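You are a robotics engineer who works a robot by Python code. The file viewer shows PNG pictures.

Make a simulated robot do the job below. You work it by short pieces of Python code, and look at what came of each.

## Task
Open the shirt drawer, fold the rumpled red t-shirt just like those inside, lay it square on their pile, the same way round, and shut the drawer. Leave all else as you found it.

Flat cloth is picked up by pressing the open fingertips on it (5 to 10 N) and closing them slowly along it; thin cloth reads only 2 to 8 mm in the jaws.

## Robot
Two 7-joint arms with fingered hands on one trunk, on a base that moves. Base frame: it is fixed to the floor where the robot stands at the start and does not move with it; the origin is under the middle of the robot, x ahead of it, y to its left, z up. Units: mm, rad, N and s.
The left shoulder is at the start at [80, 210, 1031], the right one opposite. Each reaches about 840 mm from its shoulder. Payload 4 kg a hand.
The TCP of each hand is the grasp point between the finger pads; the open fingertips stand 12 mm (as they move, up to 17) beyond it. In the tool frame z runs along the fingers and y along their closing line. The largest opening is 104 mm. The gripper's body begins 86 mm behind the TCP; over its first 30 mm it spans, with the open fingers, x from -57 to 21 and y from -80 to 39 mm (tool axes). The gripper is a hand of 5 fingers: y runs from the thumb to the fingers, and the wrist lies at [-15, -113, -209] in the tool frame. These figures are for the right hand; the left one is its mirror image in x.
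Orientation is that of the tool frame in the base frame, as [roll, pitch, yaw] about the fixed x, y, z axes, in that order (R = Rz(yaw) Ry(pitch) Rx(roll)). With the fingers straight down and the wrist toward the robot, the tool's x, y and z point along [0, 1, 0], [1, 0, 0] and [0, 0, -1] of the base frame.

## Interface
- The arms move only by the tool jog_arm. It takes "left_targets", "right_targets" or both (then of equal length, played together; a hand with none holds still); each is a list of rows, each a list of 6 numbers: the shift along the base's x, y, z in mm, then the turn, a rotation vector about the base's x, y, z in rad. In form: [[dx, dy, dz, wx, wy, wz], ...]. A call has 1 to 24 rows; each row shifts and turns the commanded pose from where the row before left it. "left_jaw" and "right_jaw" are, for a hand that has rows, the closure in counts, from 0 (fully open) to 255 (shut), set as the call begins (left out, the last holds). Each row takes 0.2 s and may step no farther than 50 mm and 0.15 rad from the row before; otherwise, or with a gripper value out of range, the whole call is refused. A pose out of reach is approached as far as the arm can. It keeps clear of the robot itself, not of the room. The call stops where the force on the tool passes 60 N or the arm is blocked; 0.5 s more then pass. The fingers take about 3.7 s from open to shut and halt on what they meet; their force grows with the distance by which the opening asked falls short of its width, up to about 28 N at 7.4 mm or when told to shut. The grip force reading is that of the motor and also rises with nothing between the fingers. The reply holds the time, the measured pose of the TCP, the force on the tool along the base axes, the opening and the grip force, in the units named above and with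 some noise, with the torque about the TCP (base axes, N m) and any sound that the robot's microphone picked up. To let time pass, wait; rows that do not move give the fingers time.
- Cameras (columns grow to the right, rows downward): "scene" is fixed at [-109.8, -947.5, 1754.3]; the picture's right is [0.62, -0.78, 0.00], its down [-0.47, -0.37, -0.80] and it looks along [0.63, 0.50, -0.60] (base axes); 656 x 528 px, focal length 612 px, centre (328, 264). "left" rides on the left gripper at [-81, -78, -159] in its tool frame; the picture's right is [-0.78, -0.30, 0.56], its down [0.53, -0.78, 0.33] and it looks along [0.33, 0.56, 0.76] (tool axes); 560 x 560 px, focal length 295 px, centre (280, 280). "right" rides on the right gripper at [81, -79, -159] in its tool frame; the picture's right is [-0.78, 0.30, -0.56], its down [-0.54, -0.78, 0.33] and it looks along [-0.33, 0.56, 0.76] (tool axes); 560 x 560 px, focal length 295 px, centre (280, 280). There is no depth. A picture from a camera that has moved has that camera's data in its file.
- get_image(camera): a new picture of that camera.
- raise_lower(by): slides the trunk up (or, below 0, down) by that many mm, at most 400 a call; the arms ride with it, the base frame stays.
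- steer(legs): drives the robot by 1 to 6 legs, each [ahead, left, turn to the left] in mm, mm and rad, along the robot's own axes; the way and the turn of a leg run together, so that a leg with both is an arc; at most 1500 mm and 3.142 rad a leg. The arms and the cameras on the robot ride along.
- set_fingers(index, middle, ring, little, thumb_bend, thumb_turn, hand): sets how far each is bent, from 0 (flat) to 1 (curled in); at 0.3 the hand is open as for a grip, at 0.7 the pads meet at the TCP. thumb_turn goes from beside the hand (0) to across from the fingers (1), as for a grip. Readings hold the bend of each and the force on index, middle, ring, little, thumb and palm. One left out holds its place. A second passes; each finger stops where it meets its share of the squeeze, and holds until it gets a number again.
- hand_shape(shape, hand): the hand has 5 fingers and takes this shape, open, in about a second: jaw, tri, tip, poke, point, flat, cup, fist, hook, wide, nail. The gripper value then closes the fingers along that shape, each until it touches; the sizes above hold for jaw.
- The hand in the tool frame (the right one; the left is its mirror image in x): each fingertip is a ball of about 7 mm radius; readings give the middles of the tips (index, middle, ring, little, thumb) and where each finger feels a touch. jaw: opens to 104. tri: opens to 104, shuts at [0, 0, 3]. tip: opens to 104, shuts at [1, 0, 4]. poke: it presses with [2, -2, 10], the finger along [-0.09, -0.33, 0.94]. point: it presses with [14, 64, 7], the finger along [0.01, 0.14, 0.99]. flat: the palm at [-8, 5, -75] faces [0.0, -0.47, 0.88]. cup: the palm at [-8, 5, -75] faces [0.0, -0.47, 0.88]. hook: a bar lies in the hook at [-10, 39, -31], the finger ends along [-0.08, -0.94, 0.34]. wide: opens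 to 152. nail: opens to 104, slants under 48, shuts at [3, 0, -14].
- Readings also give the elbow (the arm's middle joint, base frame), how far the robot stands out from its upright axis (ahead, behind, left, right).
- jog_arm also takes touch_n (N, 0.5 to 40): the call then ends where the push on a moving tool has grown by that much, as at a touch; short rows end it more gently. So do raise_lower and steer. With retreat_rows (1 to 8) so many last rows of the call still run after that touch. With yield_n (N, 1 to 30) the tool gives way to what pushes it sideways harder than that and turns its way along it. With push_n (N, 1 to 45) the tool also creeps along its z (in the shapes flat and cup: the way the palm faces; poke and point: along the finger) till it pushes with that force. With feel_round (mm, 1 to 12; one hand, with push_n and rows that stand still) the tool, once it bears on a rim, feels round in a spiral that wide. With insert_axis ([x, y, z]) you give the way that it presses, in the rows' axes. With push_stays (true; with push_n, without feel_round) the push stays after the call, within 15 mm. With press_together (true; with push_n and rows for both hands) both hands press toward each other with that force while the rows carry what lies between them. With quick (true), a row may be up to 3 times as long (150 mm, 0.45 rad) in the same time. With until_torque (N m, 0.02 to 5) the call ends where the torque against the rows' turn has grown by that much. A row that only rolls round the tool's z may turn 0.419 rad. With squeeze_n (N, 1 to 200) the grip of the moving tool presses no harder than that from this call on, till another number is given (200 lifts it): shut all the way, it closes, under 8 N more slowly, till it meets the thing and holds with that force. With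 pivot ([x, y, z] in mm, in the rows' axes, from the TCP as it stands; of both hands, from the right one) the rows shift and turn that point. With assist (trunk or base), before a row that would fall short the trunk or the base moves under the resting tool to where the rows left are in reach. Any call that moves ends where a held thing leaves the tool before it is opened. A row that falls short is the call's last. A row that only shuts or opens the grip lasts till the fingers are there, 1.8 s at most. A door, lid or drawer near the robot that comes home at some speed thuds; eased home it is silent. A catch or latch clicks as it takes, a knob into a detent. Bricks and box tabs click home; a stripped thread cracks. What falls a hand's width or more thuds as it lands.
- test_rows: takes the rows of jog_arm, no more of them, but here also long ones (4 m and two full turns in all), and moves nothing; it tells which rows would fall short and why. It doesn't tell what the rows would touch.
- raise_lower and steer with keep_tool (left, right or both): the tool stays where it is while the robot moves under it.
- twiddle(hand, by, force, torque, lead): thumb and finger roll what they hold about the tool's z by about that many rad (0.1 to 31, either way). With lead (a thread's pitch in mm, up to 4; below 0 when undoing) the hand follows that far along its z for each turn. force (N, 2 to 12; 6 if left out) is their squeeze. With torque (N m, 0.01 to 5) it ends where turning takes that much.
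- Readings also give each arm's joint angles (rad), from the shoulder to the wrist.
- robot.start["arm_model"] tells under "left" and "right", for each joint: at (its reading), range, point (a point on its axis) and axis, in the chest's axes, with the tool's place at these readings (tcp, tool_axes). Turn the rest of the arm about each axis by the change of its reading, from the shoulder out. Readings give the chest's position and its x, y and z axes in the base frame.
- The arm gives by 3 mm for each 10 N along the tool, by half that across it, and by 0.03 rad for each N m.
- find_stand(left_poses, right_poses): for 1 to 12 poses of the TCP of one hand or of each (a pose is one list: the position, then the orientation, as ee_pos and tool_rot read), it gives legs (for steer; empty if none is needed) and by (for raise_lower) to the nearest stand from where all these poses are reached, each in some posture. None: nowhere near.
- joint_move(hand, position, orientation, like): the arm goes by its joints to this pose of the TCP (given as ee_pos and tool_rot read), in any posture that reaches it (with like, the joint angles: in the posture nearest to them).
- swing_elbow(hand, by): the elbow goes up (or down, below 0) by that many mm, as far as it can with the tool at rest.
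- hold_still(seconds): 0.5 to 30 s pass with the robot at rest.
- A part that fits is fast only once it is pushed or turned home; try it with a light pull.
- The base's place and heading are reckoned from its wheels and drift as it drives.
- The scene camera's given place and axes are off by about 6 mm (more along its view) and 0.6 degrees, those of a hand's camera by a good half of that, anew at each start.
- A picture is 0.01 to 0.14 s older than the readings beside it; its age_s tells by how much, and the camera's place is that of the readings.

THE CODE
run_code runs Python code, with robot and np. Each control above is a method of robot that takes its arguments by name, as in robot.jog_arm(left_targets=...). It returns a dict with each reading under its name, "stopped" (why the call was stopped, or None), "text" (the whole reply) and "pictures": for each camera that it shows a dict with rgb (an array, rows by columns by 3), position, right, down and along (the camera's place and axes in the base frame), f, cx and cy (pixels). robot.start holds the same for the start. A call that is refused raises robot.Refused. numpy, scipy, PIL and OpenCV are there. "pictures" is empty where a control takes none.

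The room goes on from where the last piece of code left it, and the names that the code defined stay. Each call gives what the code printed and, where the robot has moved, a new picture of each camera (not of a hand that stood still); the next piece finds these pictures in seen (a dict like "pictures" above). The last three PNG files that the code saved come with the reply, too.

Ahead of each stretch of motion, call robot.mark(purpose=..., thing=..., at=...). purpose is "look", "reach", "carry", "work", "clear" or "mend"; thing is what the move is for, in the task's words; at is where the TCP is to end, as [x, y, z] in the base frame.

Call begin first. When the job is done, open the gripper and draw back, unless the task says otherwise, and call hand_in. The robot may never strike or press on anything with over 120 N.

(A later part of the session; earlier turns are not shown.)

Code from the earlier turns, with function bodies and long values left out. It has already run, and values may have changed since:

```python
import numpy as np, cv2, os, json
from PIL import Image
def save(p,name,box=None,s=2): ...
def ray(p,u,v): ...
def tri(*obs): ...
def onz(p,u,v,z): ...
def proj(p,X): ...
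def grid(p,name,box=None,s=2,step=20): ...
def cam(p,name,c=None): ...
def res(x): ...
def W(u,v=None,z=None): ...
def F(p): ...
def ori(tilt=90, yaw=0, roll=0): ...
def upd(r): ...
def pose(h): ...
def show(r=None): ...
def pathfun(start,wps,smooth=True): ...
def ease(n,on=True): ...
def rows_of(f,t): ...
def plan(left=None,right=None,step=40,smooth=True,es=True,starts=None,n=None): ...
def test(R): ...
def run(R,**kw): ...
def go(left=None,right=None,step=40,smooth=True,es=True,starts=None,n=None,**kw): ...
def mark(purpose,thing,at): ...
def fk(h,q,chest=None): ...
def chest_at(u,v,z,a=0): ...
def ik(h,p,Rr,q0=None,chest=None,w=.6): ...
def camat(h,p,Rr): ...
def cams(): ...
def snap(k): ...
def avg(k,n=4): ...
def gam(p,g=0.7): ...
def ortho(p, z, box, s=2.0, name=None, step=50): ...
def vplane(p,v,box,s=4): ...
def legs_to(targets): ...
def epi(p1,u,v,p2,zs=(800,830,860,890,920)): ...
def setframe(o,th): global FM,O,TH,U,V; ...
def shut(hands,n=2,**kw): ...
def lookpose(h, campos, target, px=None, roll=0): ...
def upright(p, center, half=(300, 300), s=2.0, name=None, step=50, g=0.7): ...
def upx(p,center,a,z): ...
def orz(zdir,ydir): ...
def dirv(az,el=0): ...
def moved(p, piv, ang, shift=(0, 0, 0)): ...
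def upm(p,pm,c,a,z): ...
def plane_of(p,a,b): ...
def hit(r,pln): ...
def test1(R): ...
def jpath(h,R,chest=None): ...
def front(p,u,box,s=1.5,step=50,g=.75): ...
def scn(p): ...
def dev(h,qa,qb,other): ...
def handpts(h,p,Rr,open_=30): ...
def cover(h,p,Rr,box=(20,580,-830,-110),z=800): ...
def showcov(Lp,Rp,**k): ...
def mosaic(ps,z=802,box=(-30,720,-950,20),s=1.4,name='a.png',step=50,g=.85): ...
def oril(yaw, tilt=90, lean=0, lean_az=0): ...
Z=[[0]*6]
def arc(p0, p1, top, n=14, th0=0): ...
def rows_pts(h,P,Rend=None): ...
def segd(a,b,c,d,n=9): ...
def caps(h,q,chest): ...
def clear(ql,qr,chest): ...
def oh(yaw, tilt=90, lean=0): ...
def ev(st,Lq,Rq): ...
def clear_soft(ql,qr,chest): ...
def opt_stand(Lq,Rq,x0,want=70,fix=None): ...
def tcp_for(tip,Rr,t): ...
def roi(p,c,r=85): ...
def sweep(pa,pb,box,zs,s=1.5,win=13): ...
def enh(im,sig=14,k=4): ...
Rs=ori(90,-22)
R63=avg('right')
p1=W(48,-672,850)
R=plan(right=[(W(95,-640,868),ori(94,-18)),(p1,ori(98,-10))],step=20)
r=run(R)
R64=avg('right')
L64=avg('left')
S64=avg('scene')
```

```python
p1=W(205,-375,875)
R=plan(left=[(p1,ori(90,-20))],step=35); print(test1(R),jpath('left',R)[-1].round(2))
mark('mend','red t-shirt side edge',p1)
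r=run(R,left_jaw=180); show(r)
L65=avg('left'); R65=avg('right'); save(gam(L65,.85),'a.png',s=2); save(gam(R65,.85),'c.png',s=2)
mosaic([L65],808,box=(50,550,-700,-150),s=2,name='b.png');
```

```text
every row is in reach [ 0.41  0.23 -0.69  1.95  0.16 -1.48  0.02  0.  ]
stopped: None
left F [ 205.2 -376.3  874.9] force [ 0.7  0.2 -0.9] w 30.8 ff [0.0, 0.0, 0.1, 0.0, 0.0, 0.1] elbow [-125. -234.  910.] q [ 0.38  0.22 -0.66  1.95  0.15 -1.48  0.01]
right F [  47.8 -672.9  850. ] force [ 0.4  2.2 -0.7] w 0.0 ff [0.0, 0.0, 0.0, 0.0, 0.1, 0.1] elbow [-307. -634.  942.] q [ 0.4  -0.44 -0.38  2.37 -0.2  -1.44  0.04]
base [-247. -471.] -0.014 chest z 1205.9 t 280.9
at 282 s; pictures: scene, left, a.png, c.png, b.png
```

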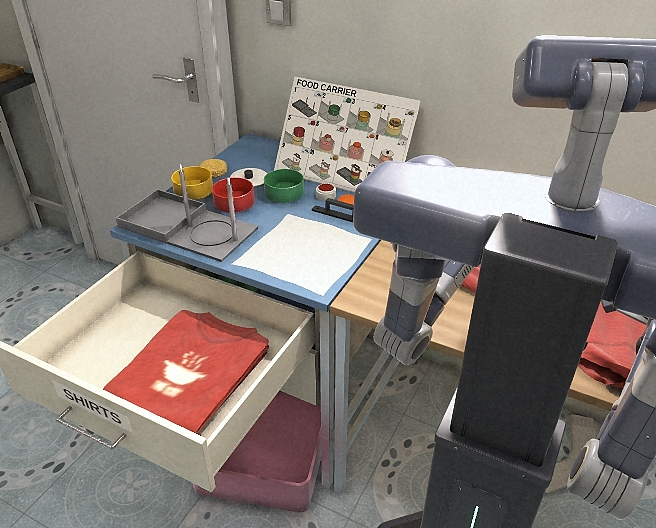

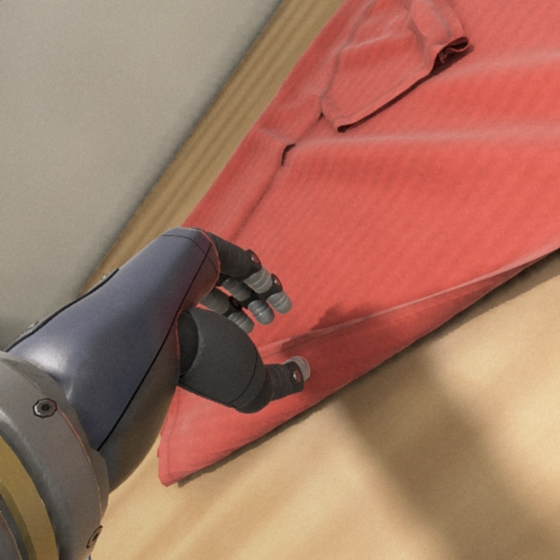

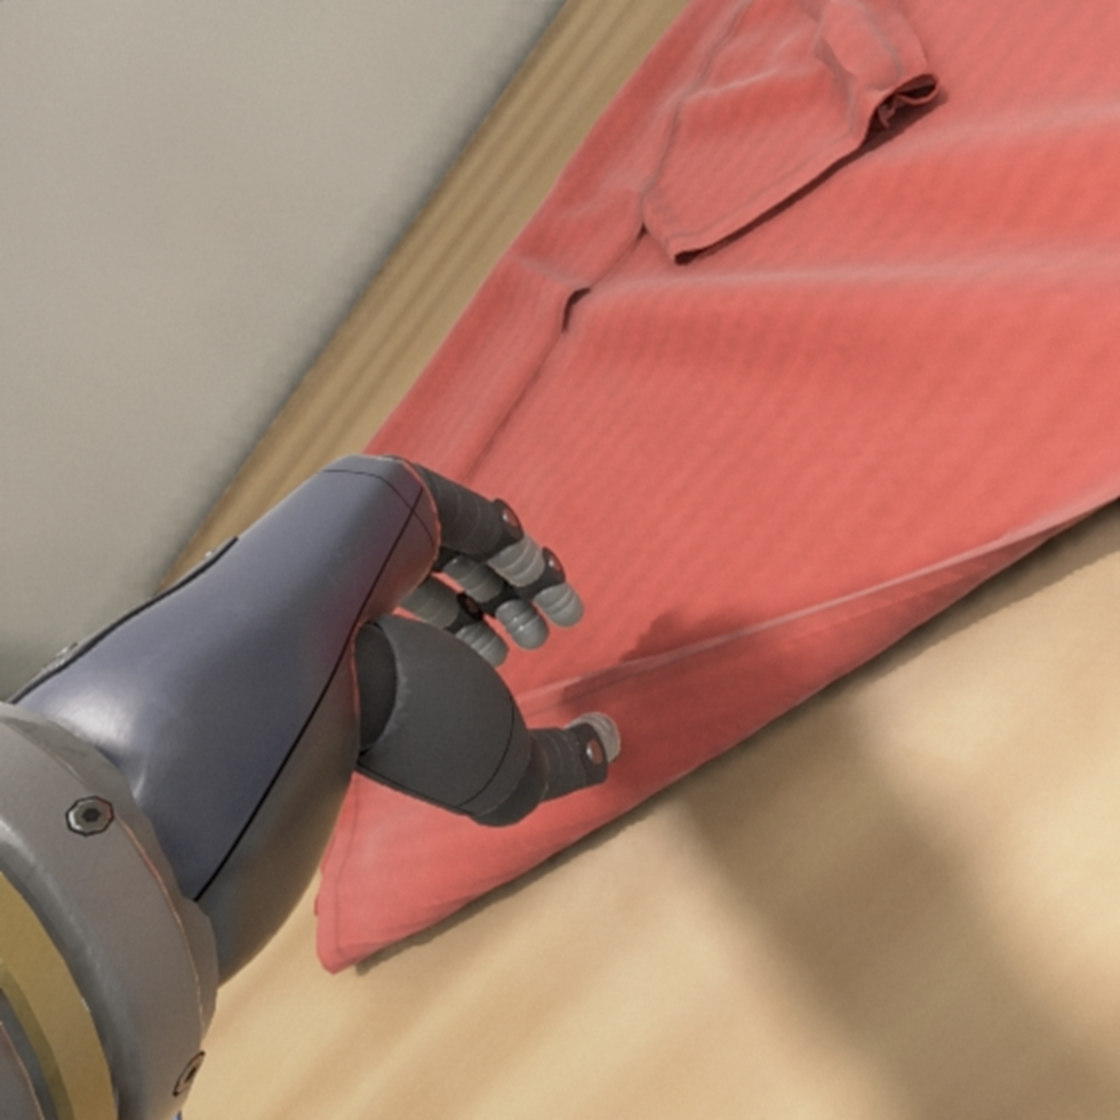

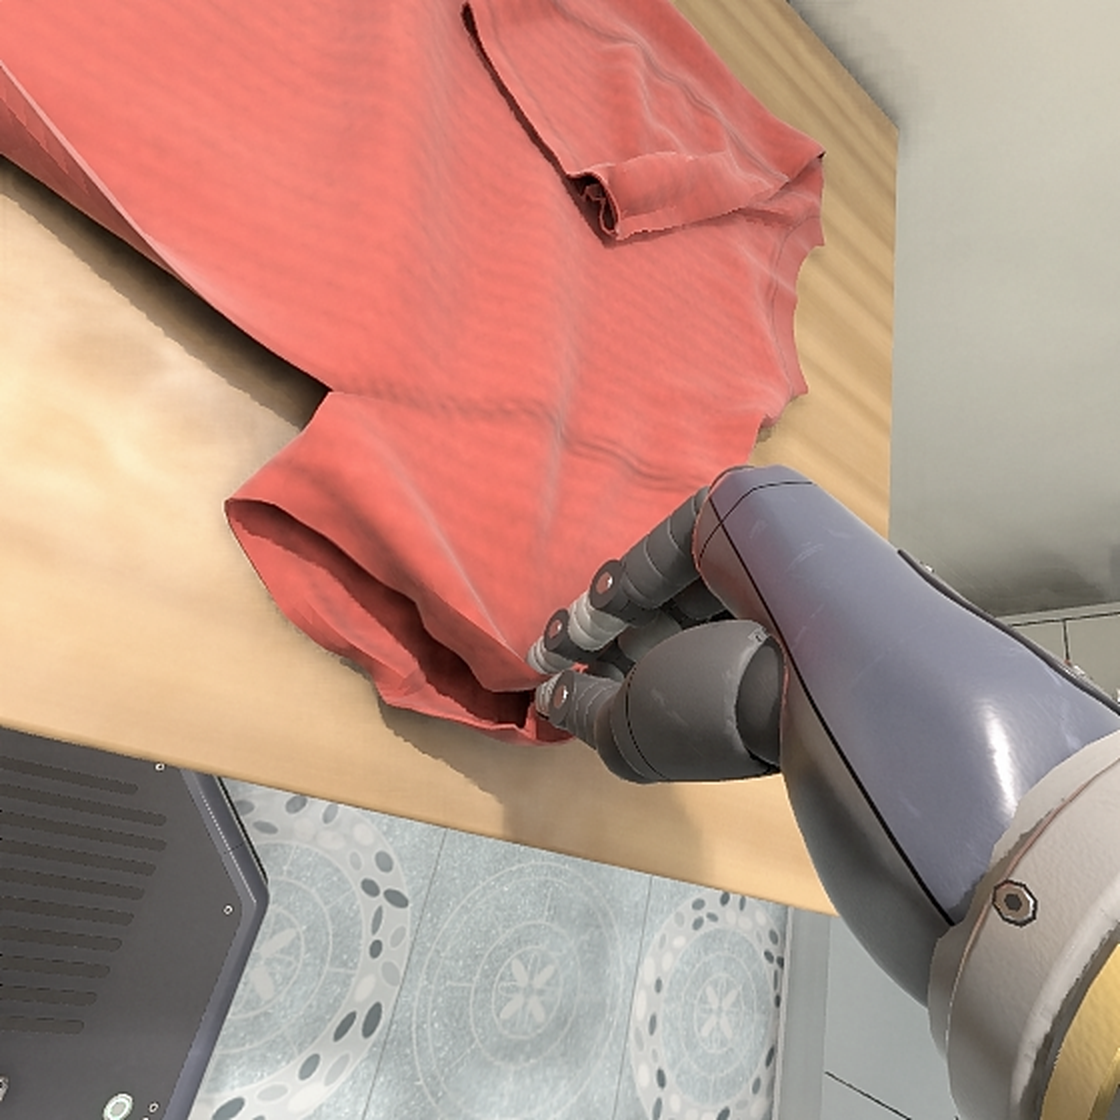

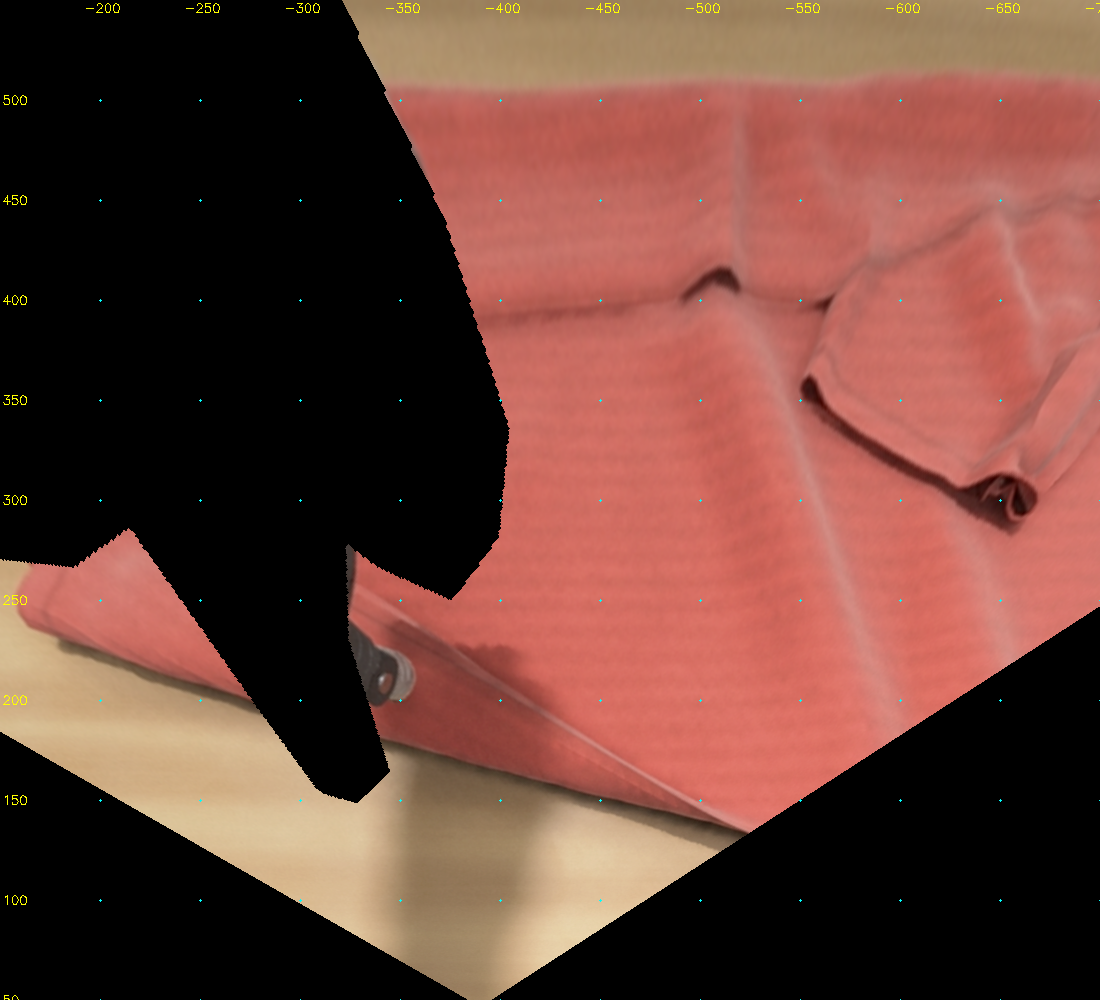

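```python
p1=W(161,-462,819)
R=plan(left=[(W(166,-452,855),ori(90,-28)),(p1,ori(90,-30))],step=25); print(test1(R),jpath('left',R)[-1].round(2))
mark('mend','red t-shirt side edge',p1)
r=run(R); show(r)
L66=avg('left'); save(gam(L66,.85),'a.png',box=(140,220,420,500),s=4)
```

```text
every row is in reach [ 0.26  0.08 -0.78  1.87  0.04 -1.28  0.03  0.  ]
stopped: None
left F [ 161.3 -461.3  819.8] force [ 0.5  0.8 -0.8] w 30.8 ff [0.1, 0.0, 0.1, 0.0, 0.0, 0.0] elbow [-162. -248.  906.] q [ 0.25  0.08 -0.77  1.87  0.04 -1.29  0.03]
right F [  47.8 -673.1  850. ] force [ 0.2  2.  -0.7] w 0.0 ff [0.0, 0.0, 0.1, 0.1, 0.0, 0.1] elbow [-307. -634.  941.] q [ 0.4  -0.43 -0.38  2.37 -0.2  -1.44  0.04]
base [-247. -471.] -0.014 chest z 1205.9 t 288.3
at 289 s; pictures: scene, left, a.png
```

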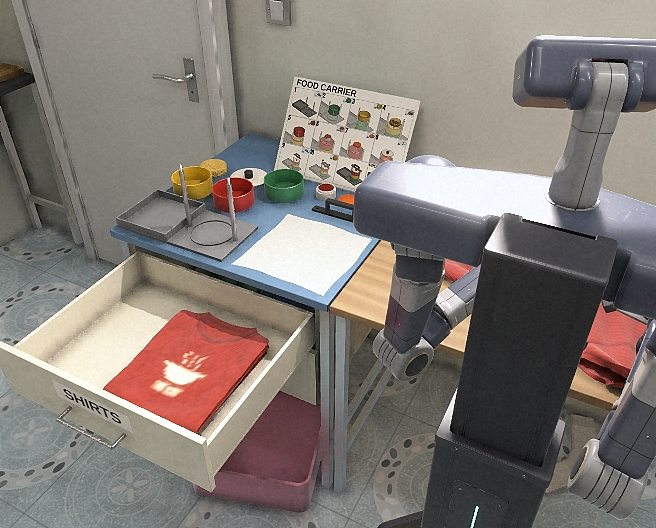

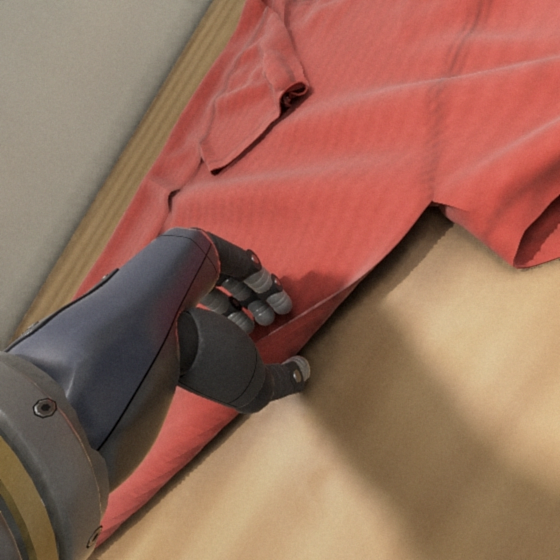

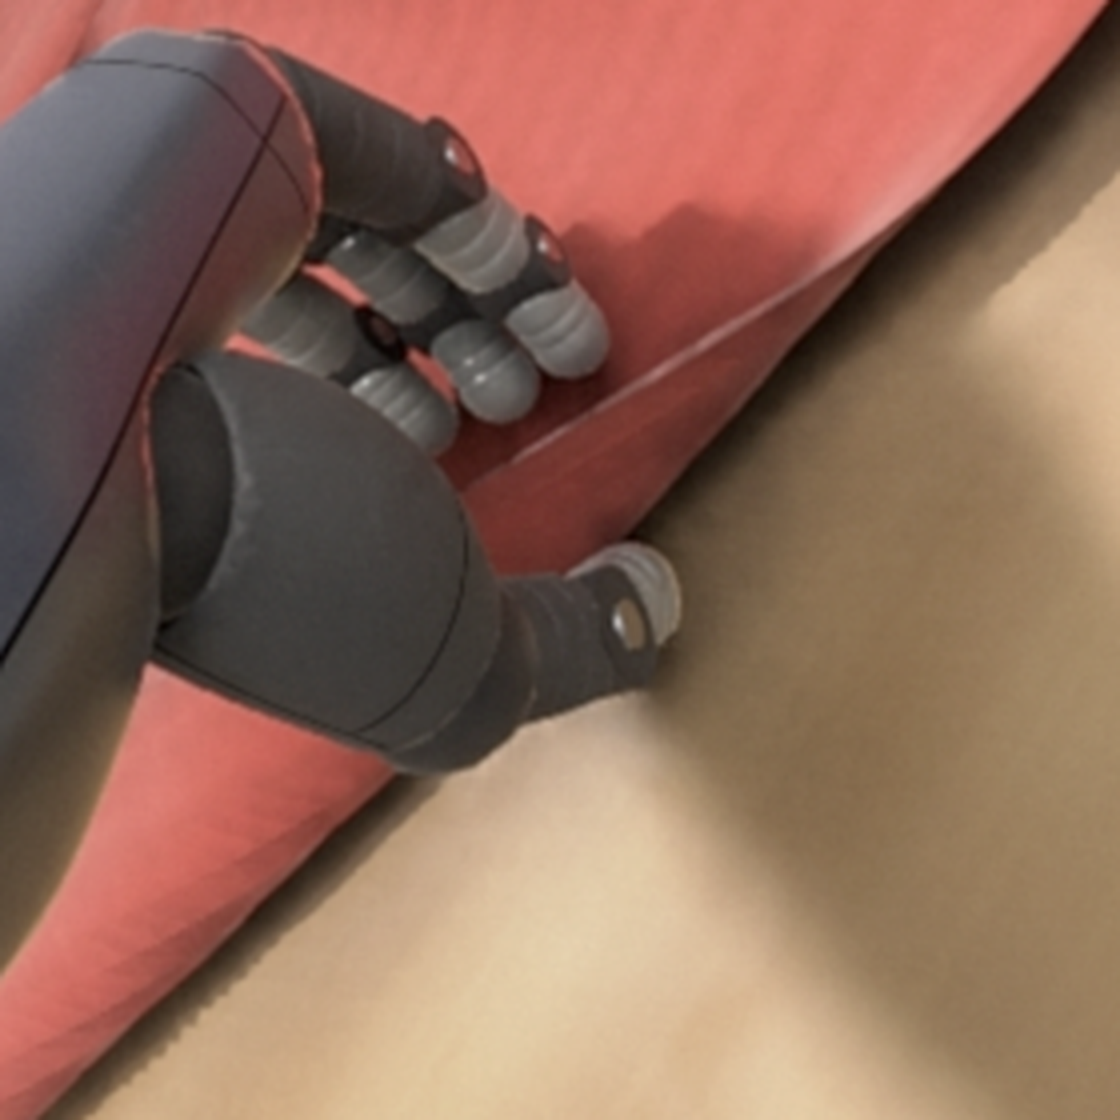

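```python
r=upd(robot.jog_arm(left_targets=Z*7,left_jaw=255))
def arcw(c,r,angs,v,Rs_):
    return [(W(c-r*np.cos(np.radians(a)),vv,809+r*np.sin(np.radians(a))),Rr) for a,vv,Rr in zip(angs,v,Rs_)]
Lw=arcw(234,86,[35,65,105],[-463,-465,-466],[ori(90,-28),ori(90,-25),ori(90,-20)])
Rw=arcw(234,180,[40,70,105],[-673,-673,-672],[ori(90,-3),ori(84,8),ori(84,18)])
R=plan(left=Lw,right=Rw,step=28); print(test1(R),jpath('right',R).round(2)[::3])
mark('work','red t-shirt near side',Rw[-1][0])
r=run(R); show(r)
L67=avg('left'); R67=avg('right')
Image.fromarray(np.hstack([gam(L67,.85)['rgb'],gam(R67,.85)['rgb']])).resize((1680,840),Image.LANCZOS).save('a.png')
mosaic([R67],804,box=(100,600,-900,-80),s=1.7,name='b.png');
```

```text
every row is in reach [[ 0.4  -0.4  -0.39  2.38 -0.19 -1.48  0.04  0.  ]
 [ 0.41 -0.12 -0.42  2.43 -0.08 -1.69  0.01  0.  ]
 [ 0.42  0.25 -0.38  2.33  0.18 -1.83 -0.01  0.  ]
 [ 0.4   0.46 -0.34  2.07  0.34 -1.74 -0.09  0.  ]
 [ 0.38  0.6  -0.32  1.83  0.42 -1.65 -0.16  0.  ]]
stopped: None
left F [ 256.6 -465.7  891.1] force [ 1.4  0.5 -2.1] w 0.0 ff [0.1, 0.0, 0.1, 0.0, 0.1, 0.0] elbow [ -32. -235.  939.] q [ 0.12  0.53 -0.72  1.7   0.16 -1.46  0.34]
right F [ 280.7 -672.8  982.4] force [-0.3  2.   0.8] w 0.0 ff [0.1, 0.0, 0.0, 0.1, 0.0, 0.0] elbow [ -34. -753.  948.] q [ 0.4   0.61 -0.35  1.84  0.44 -1.66 -0.14]
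base [-247. -471.] -0.014 chest z 1205.1 t 299.8
at 300 s; pictures: scene, right, left, a.png, b.png
```

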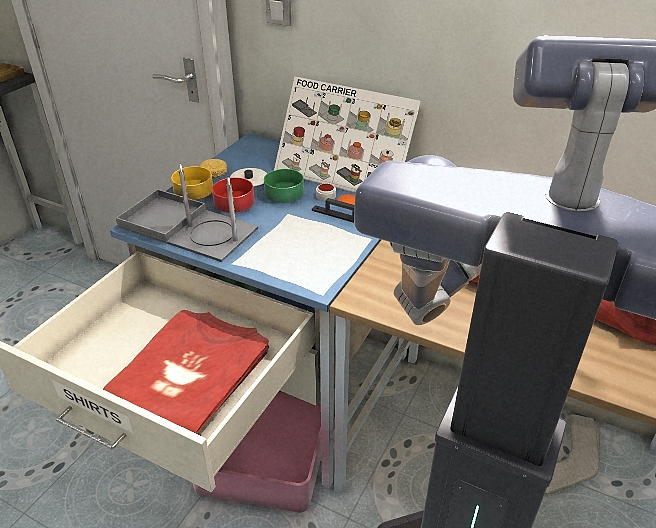

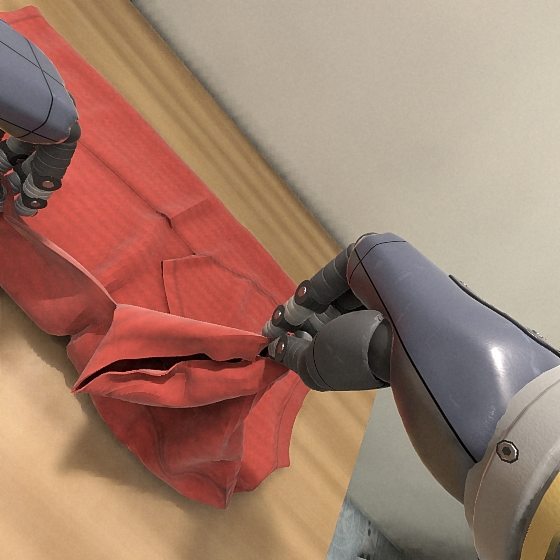

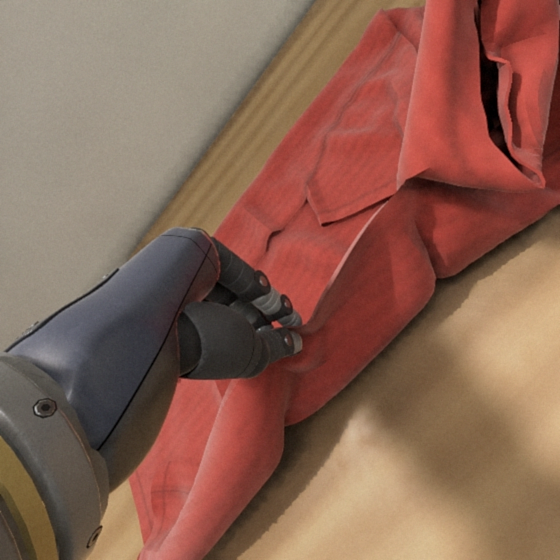

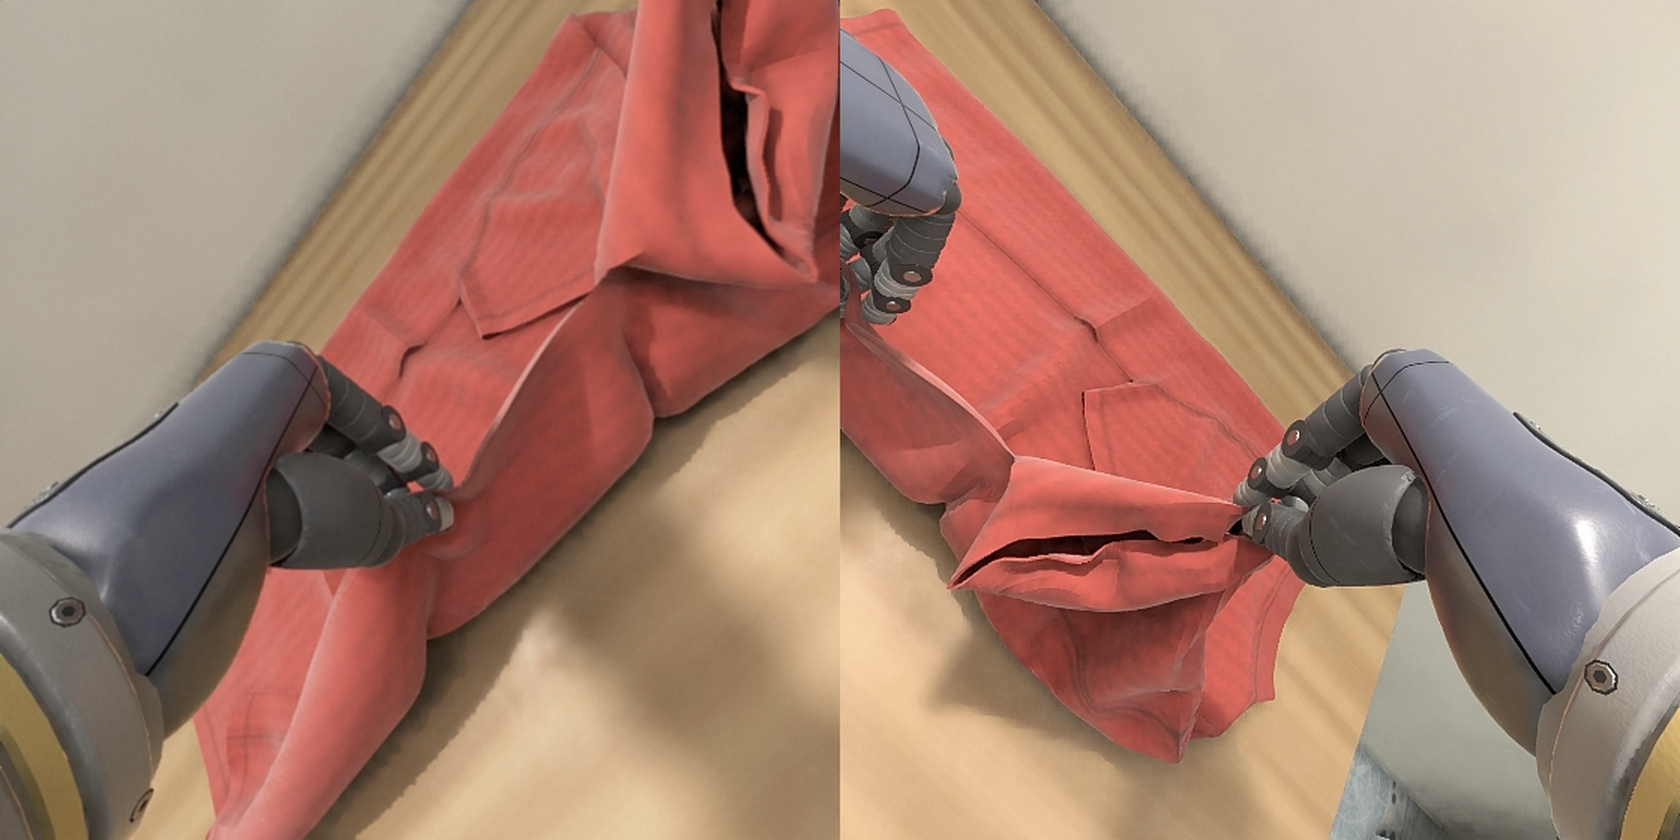

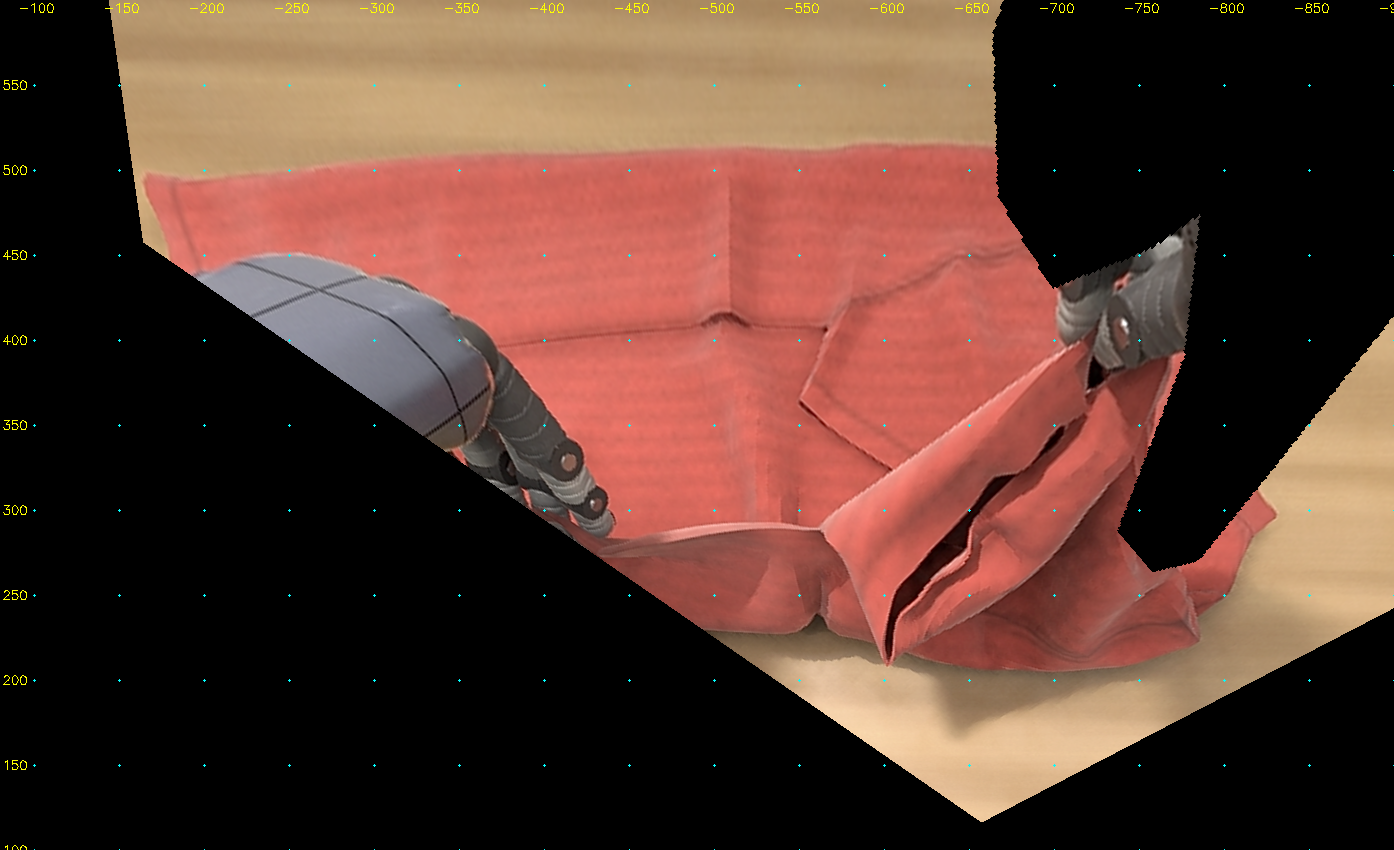

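```python
Lw=[(W(298,-460,868),ori(92,-14)),(W(320,-454,828),ori(96,-8))]
Rw=[(W(365,-673,935),ori(92,26)),(W(414,-672,850),ori(98,32))]
R=plan(left=Lw,right=Rw,step=28); print(test1(R),jpath('right',R).round(2)[-1])
mark('work','red t-shirt near side',Rw[-1][0])
r=run(R); show(r)
L68=avg('left'); R68=avg('right')
Image.fromarray(np.hstack([gam(L68,.85)['rgb'],gam(R68,.85)['rgb']])).resize((1680,840),Image.LANCZOS).save('a.png')
a=mosaic([L68],806,box=(150,600,-900,-80),s=1.6,name=None); b=mosaic([R68],806,box=(150,600,-900,-80),s=1.6,name=None)
Image.fromarray(np.vstack([a,b])).save('b.png')
```

```text
every row is in reach [ 0.22  0.97 -0.39  0.76  0.57 -1.25 -0.55  0.  ]
stopped: None
left F [ 319.6 -454.1  828.3] force [ 1.1  1.4 -0.8] w 0.0 ff [0.1, 0.0, 0.0, 0.1, 0.0, 0.0] elbow [   6. -247.  960.] q [ 0.03  0.67 -0.68  1.28  0.15 -1.34  0.51]
right F [ 413.9 -672.3  850. ] force [-1.2  1.4  1.1] w 0.0 ff [0.0, 0.1, 0.0, 0.1, 0.0, 0.0] elbow [  54. -746. 1017.] q [ 0.22  0.96 -0.38  0.78  0.57 -1.26 -0.55]
base [-247. -471.] -0.014 chest z 1204.9 t 302.4
at 303 s; pictures: scene, right, left, a.png, b.png
```

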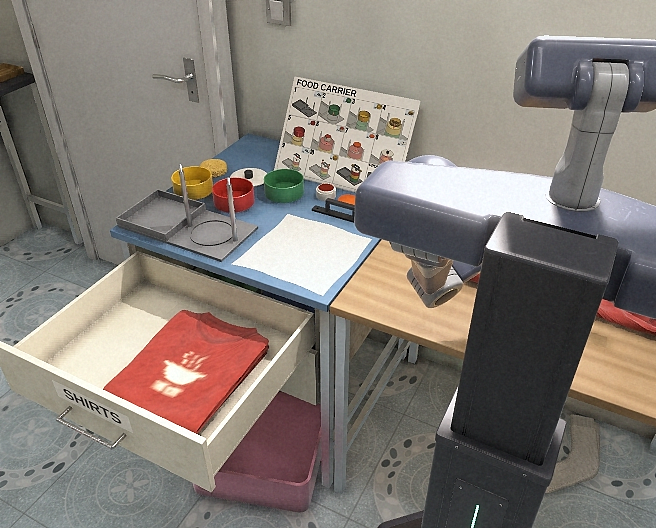

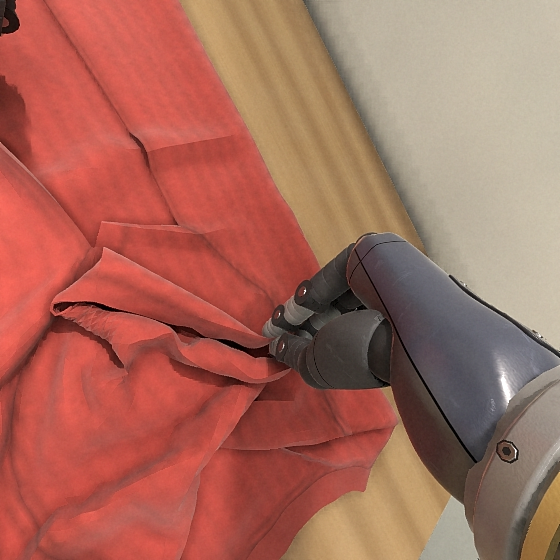

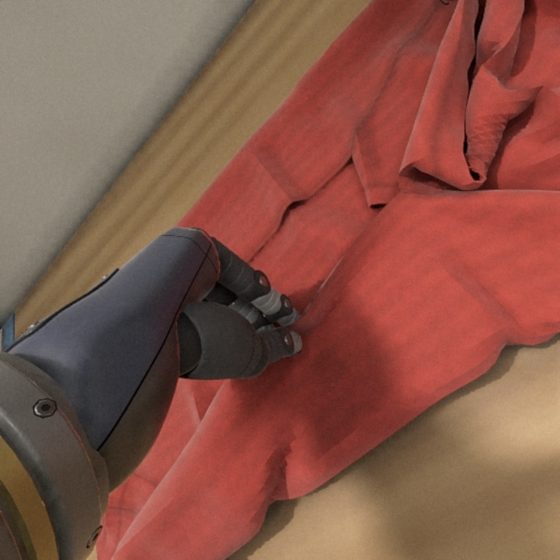

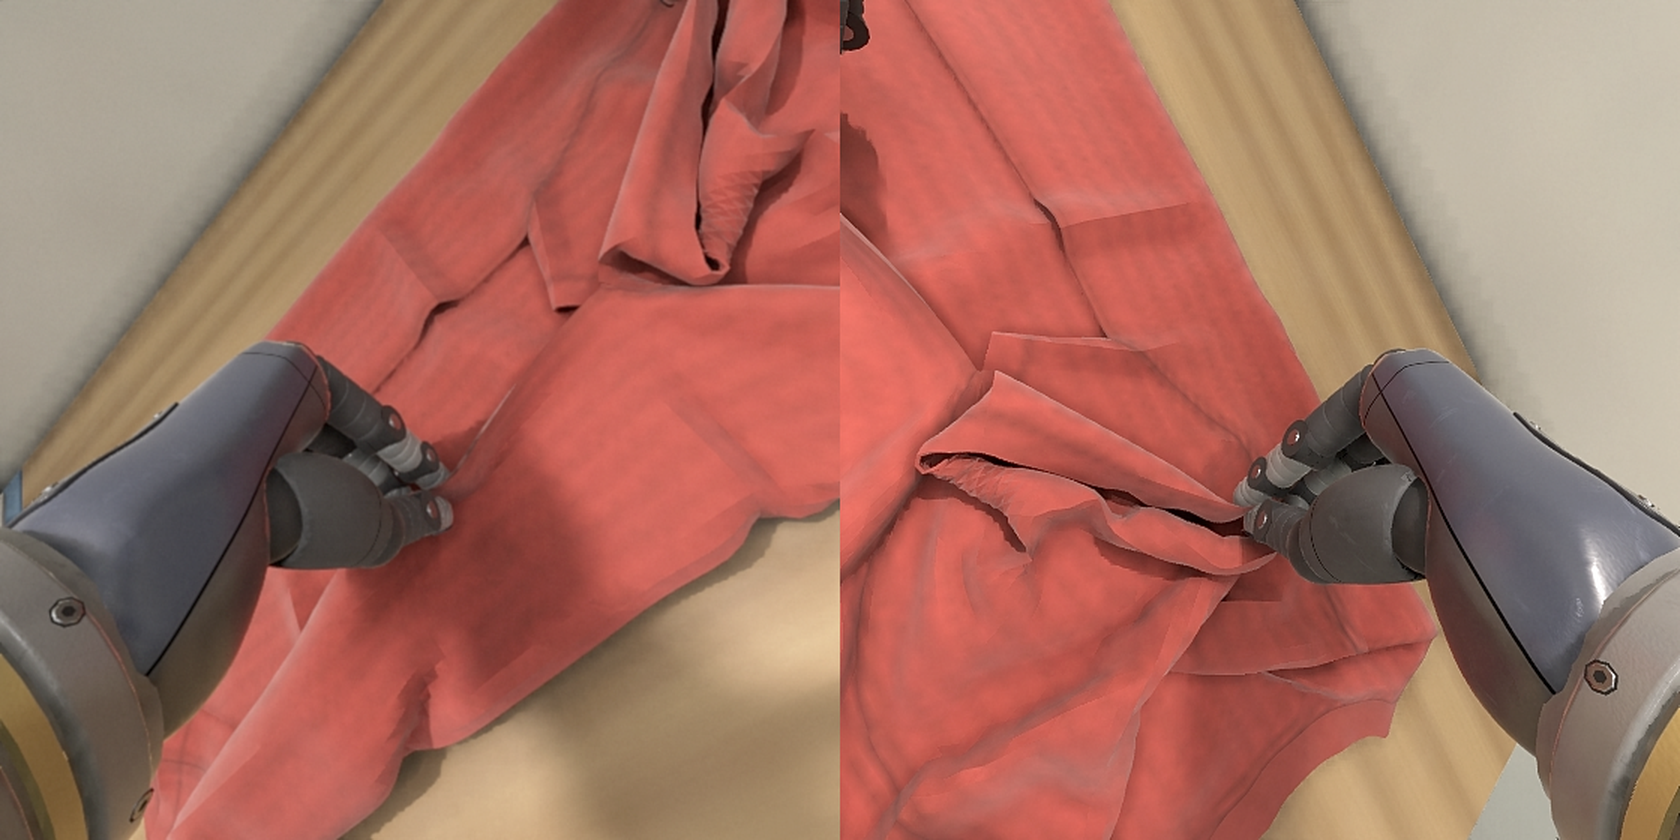

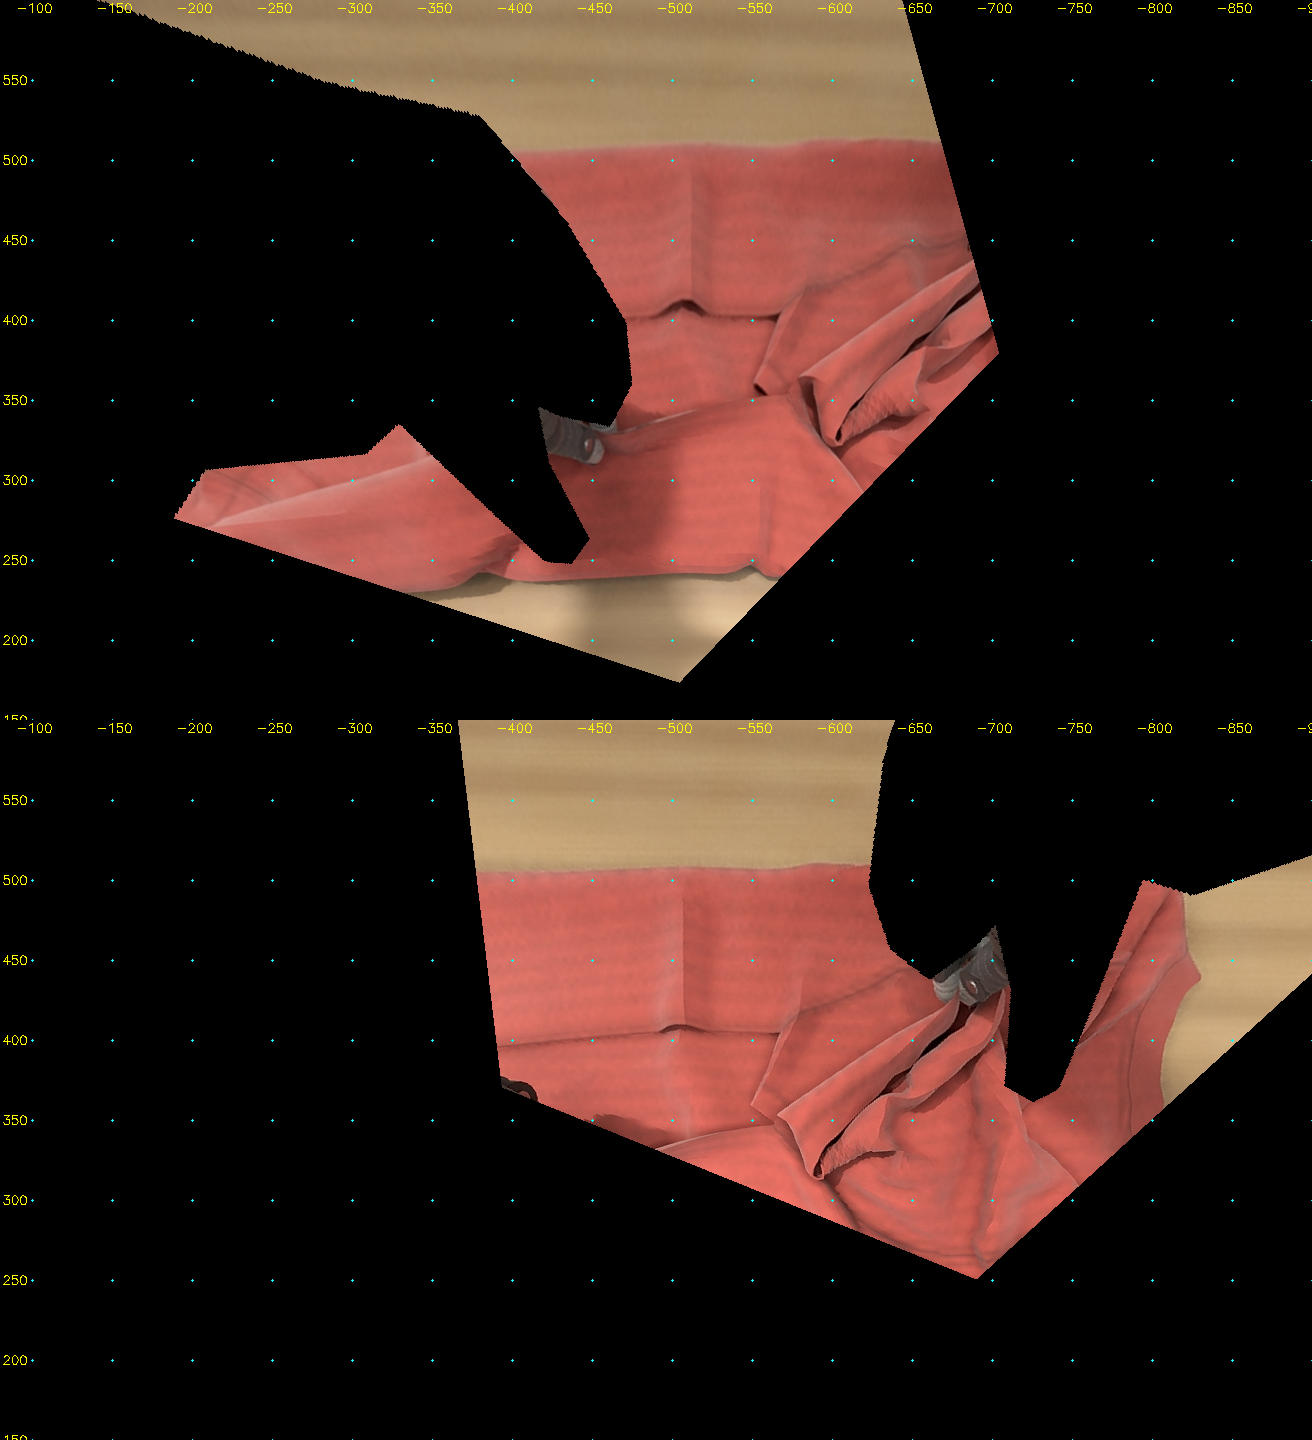

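```python
S68=avg('scene'); p=scn(S68)
ortho(gam(p,.7),803,(50,400,-780,-100),2,'a.png',50)
b=roi(R68,(350,-600,830),70); grid(gam(R68,.85),'b.png',box=b,s=1000/(b[2]-b[0]),step=10)
b=roi(L68,(350,-600,830),80); grid(gam(L68,.85),'c.png',box=b,s=1000/(b[2]-b[0]),step=10)
```

```text
at 303 s; pictures: a.png, b.png, c.png
```

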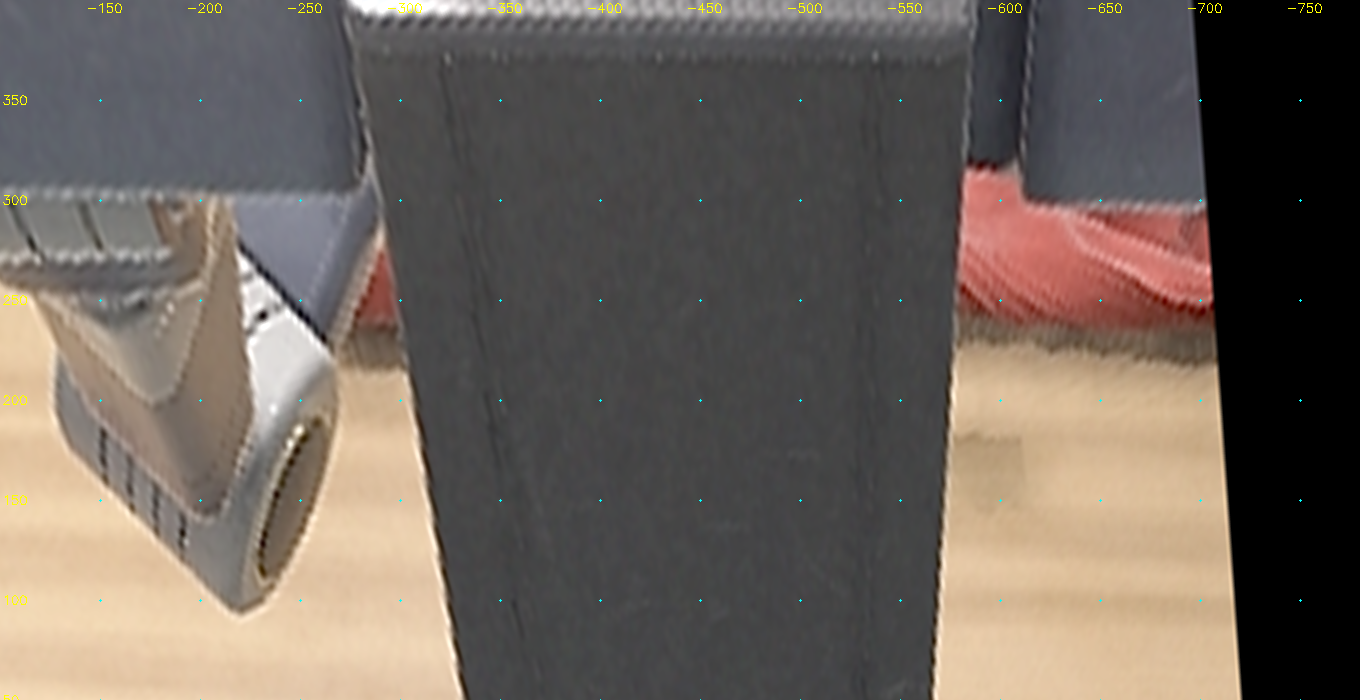

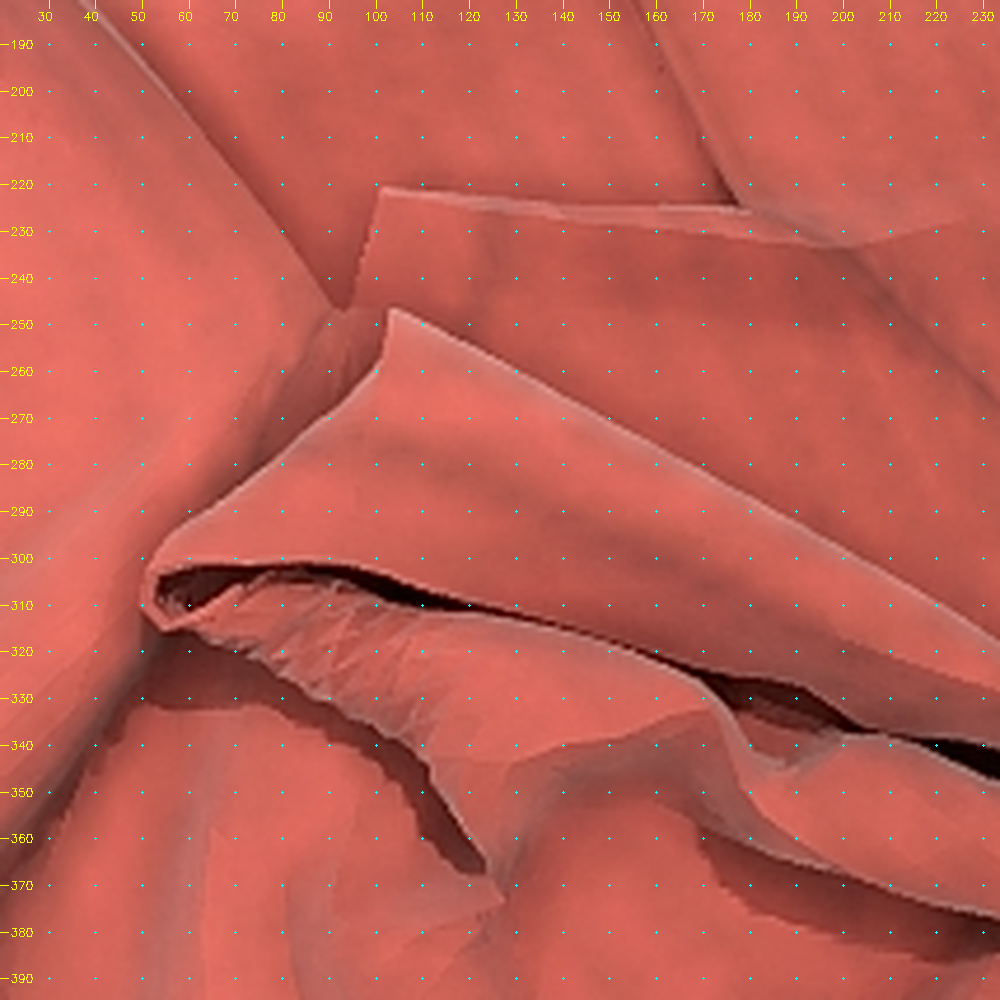

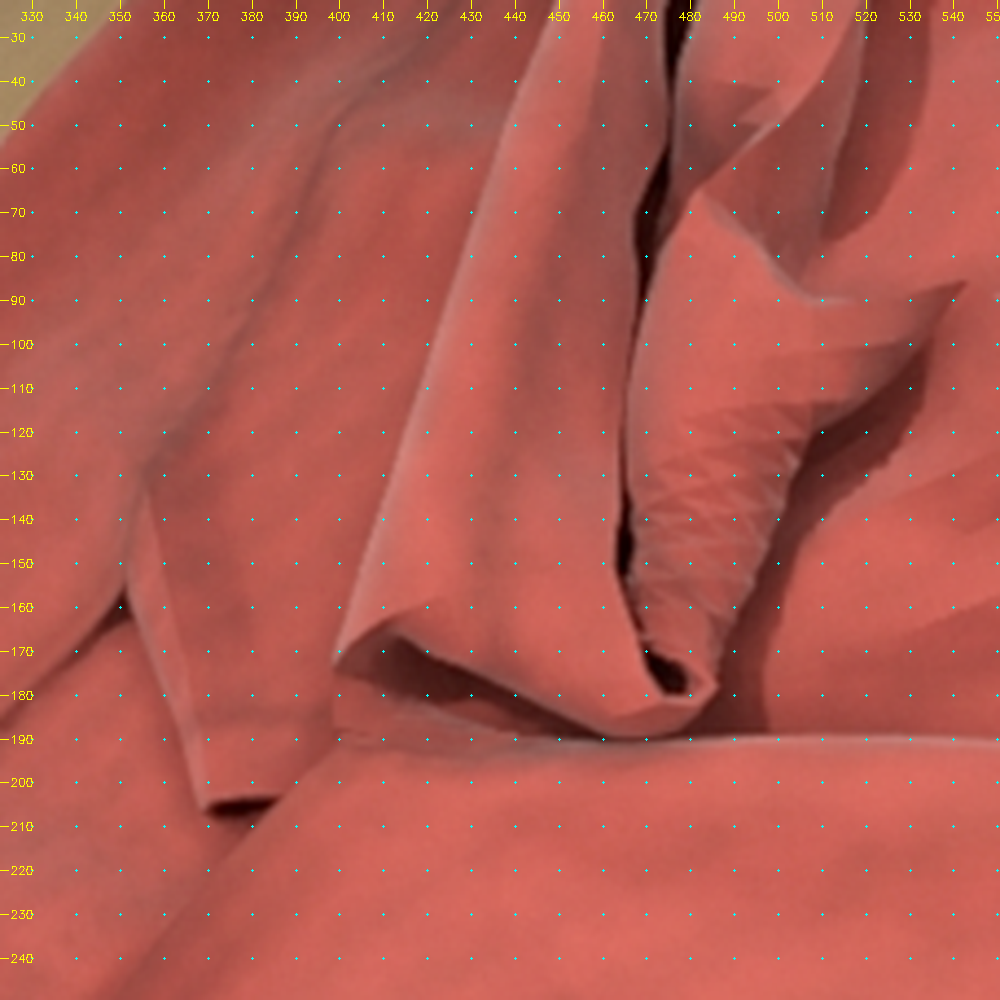

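```python
x,e=tri((R68,52,309),(L68,480,182)); print('corner',F(x).round(),e)
x,e=tri((R68,103,247),(L68,399,173)); print('hinge',F(x).round(),e)
x,e=tri((R68,101,221),(L68,369,206)); print('far cuff corner',F(x).round(),e)
mark('work','red t-shirt near side',W(426,-670,838))
r=go(left=[(W(321,-453,823),ori(96,-8))],right=[(W(426,-670,838),ori(100,32))],step=10)
mark('clear','red t-shirt',W(430,-667,838))
r=upd(robot.jog_arm(left_targets=Z*4,right_targets=Z*4,left_jaw=185,right_jaw=180))
r=go(left=[(W(322,-445,870),ori(94,-8)),(W(285,-190,925),ori(94,-3))],right=[(W(425,-670,885),ori(96,34)),(W(325,-615,900),ori(90,40))],step=35); show(r)
L69=avg('left'); R69=avg('right')
Image.fromarray(np.hstack([gam(L69,.85)['rgb'],gam(R69,.85)['rgb']])).resize((1680,840),Image.LANCZOS).save('a.png')
mosaic([L69,R69],808,box=(130,600,-900,-80),s=1.8,name='b.png');
```

```text
corner [ 314. -595.  827.] [0.2, 0.2]
hinge [ 349. -573.  830.] [0.0, 0.0]
far cuff corner [ 359. -551.  809.] [0.2, 0.2]
stopped: None
left F [ 285.5 -190.3  925.5] force [1.5 0.4 0.3] w 30.8 ff [0.0, 0.0, 0.0, 0.0, 0.0, 0.1] elbow [ -45. -167.  949.] q [ 0.62  0.61 -0.47  1.68  0.36 -1.63 -0.05]
right F [ 324.5 -614.7  900.1] force [ 0.3  1.  -1.3] w 31.2 ff [0.0, 0.1, 0.0, 0.0, 0.0, 0.0] elbow [ -11. -743.  959.] q [ 0.3   0.67 -0.41  1.42  0.6  -1.47 -0.49]
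base [-247. -471.] -0.014 chest z 1205.5 t 309.4
at 309 s; pictures: scene, right, left, a.png, b.png
```

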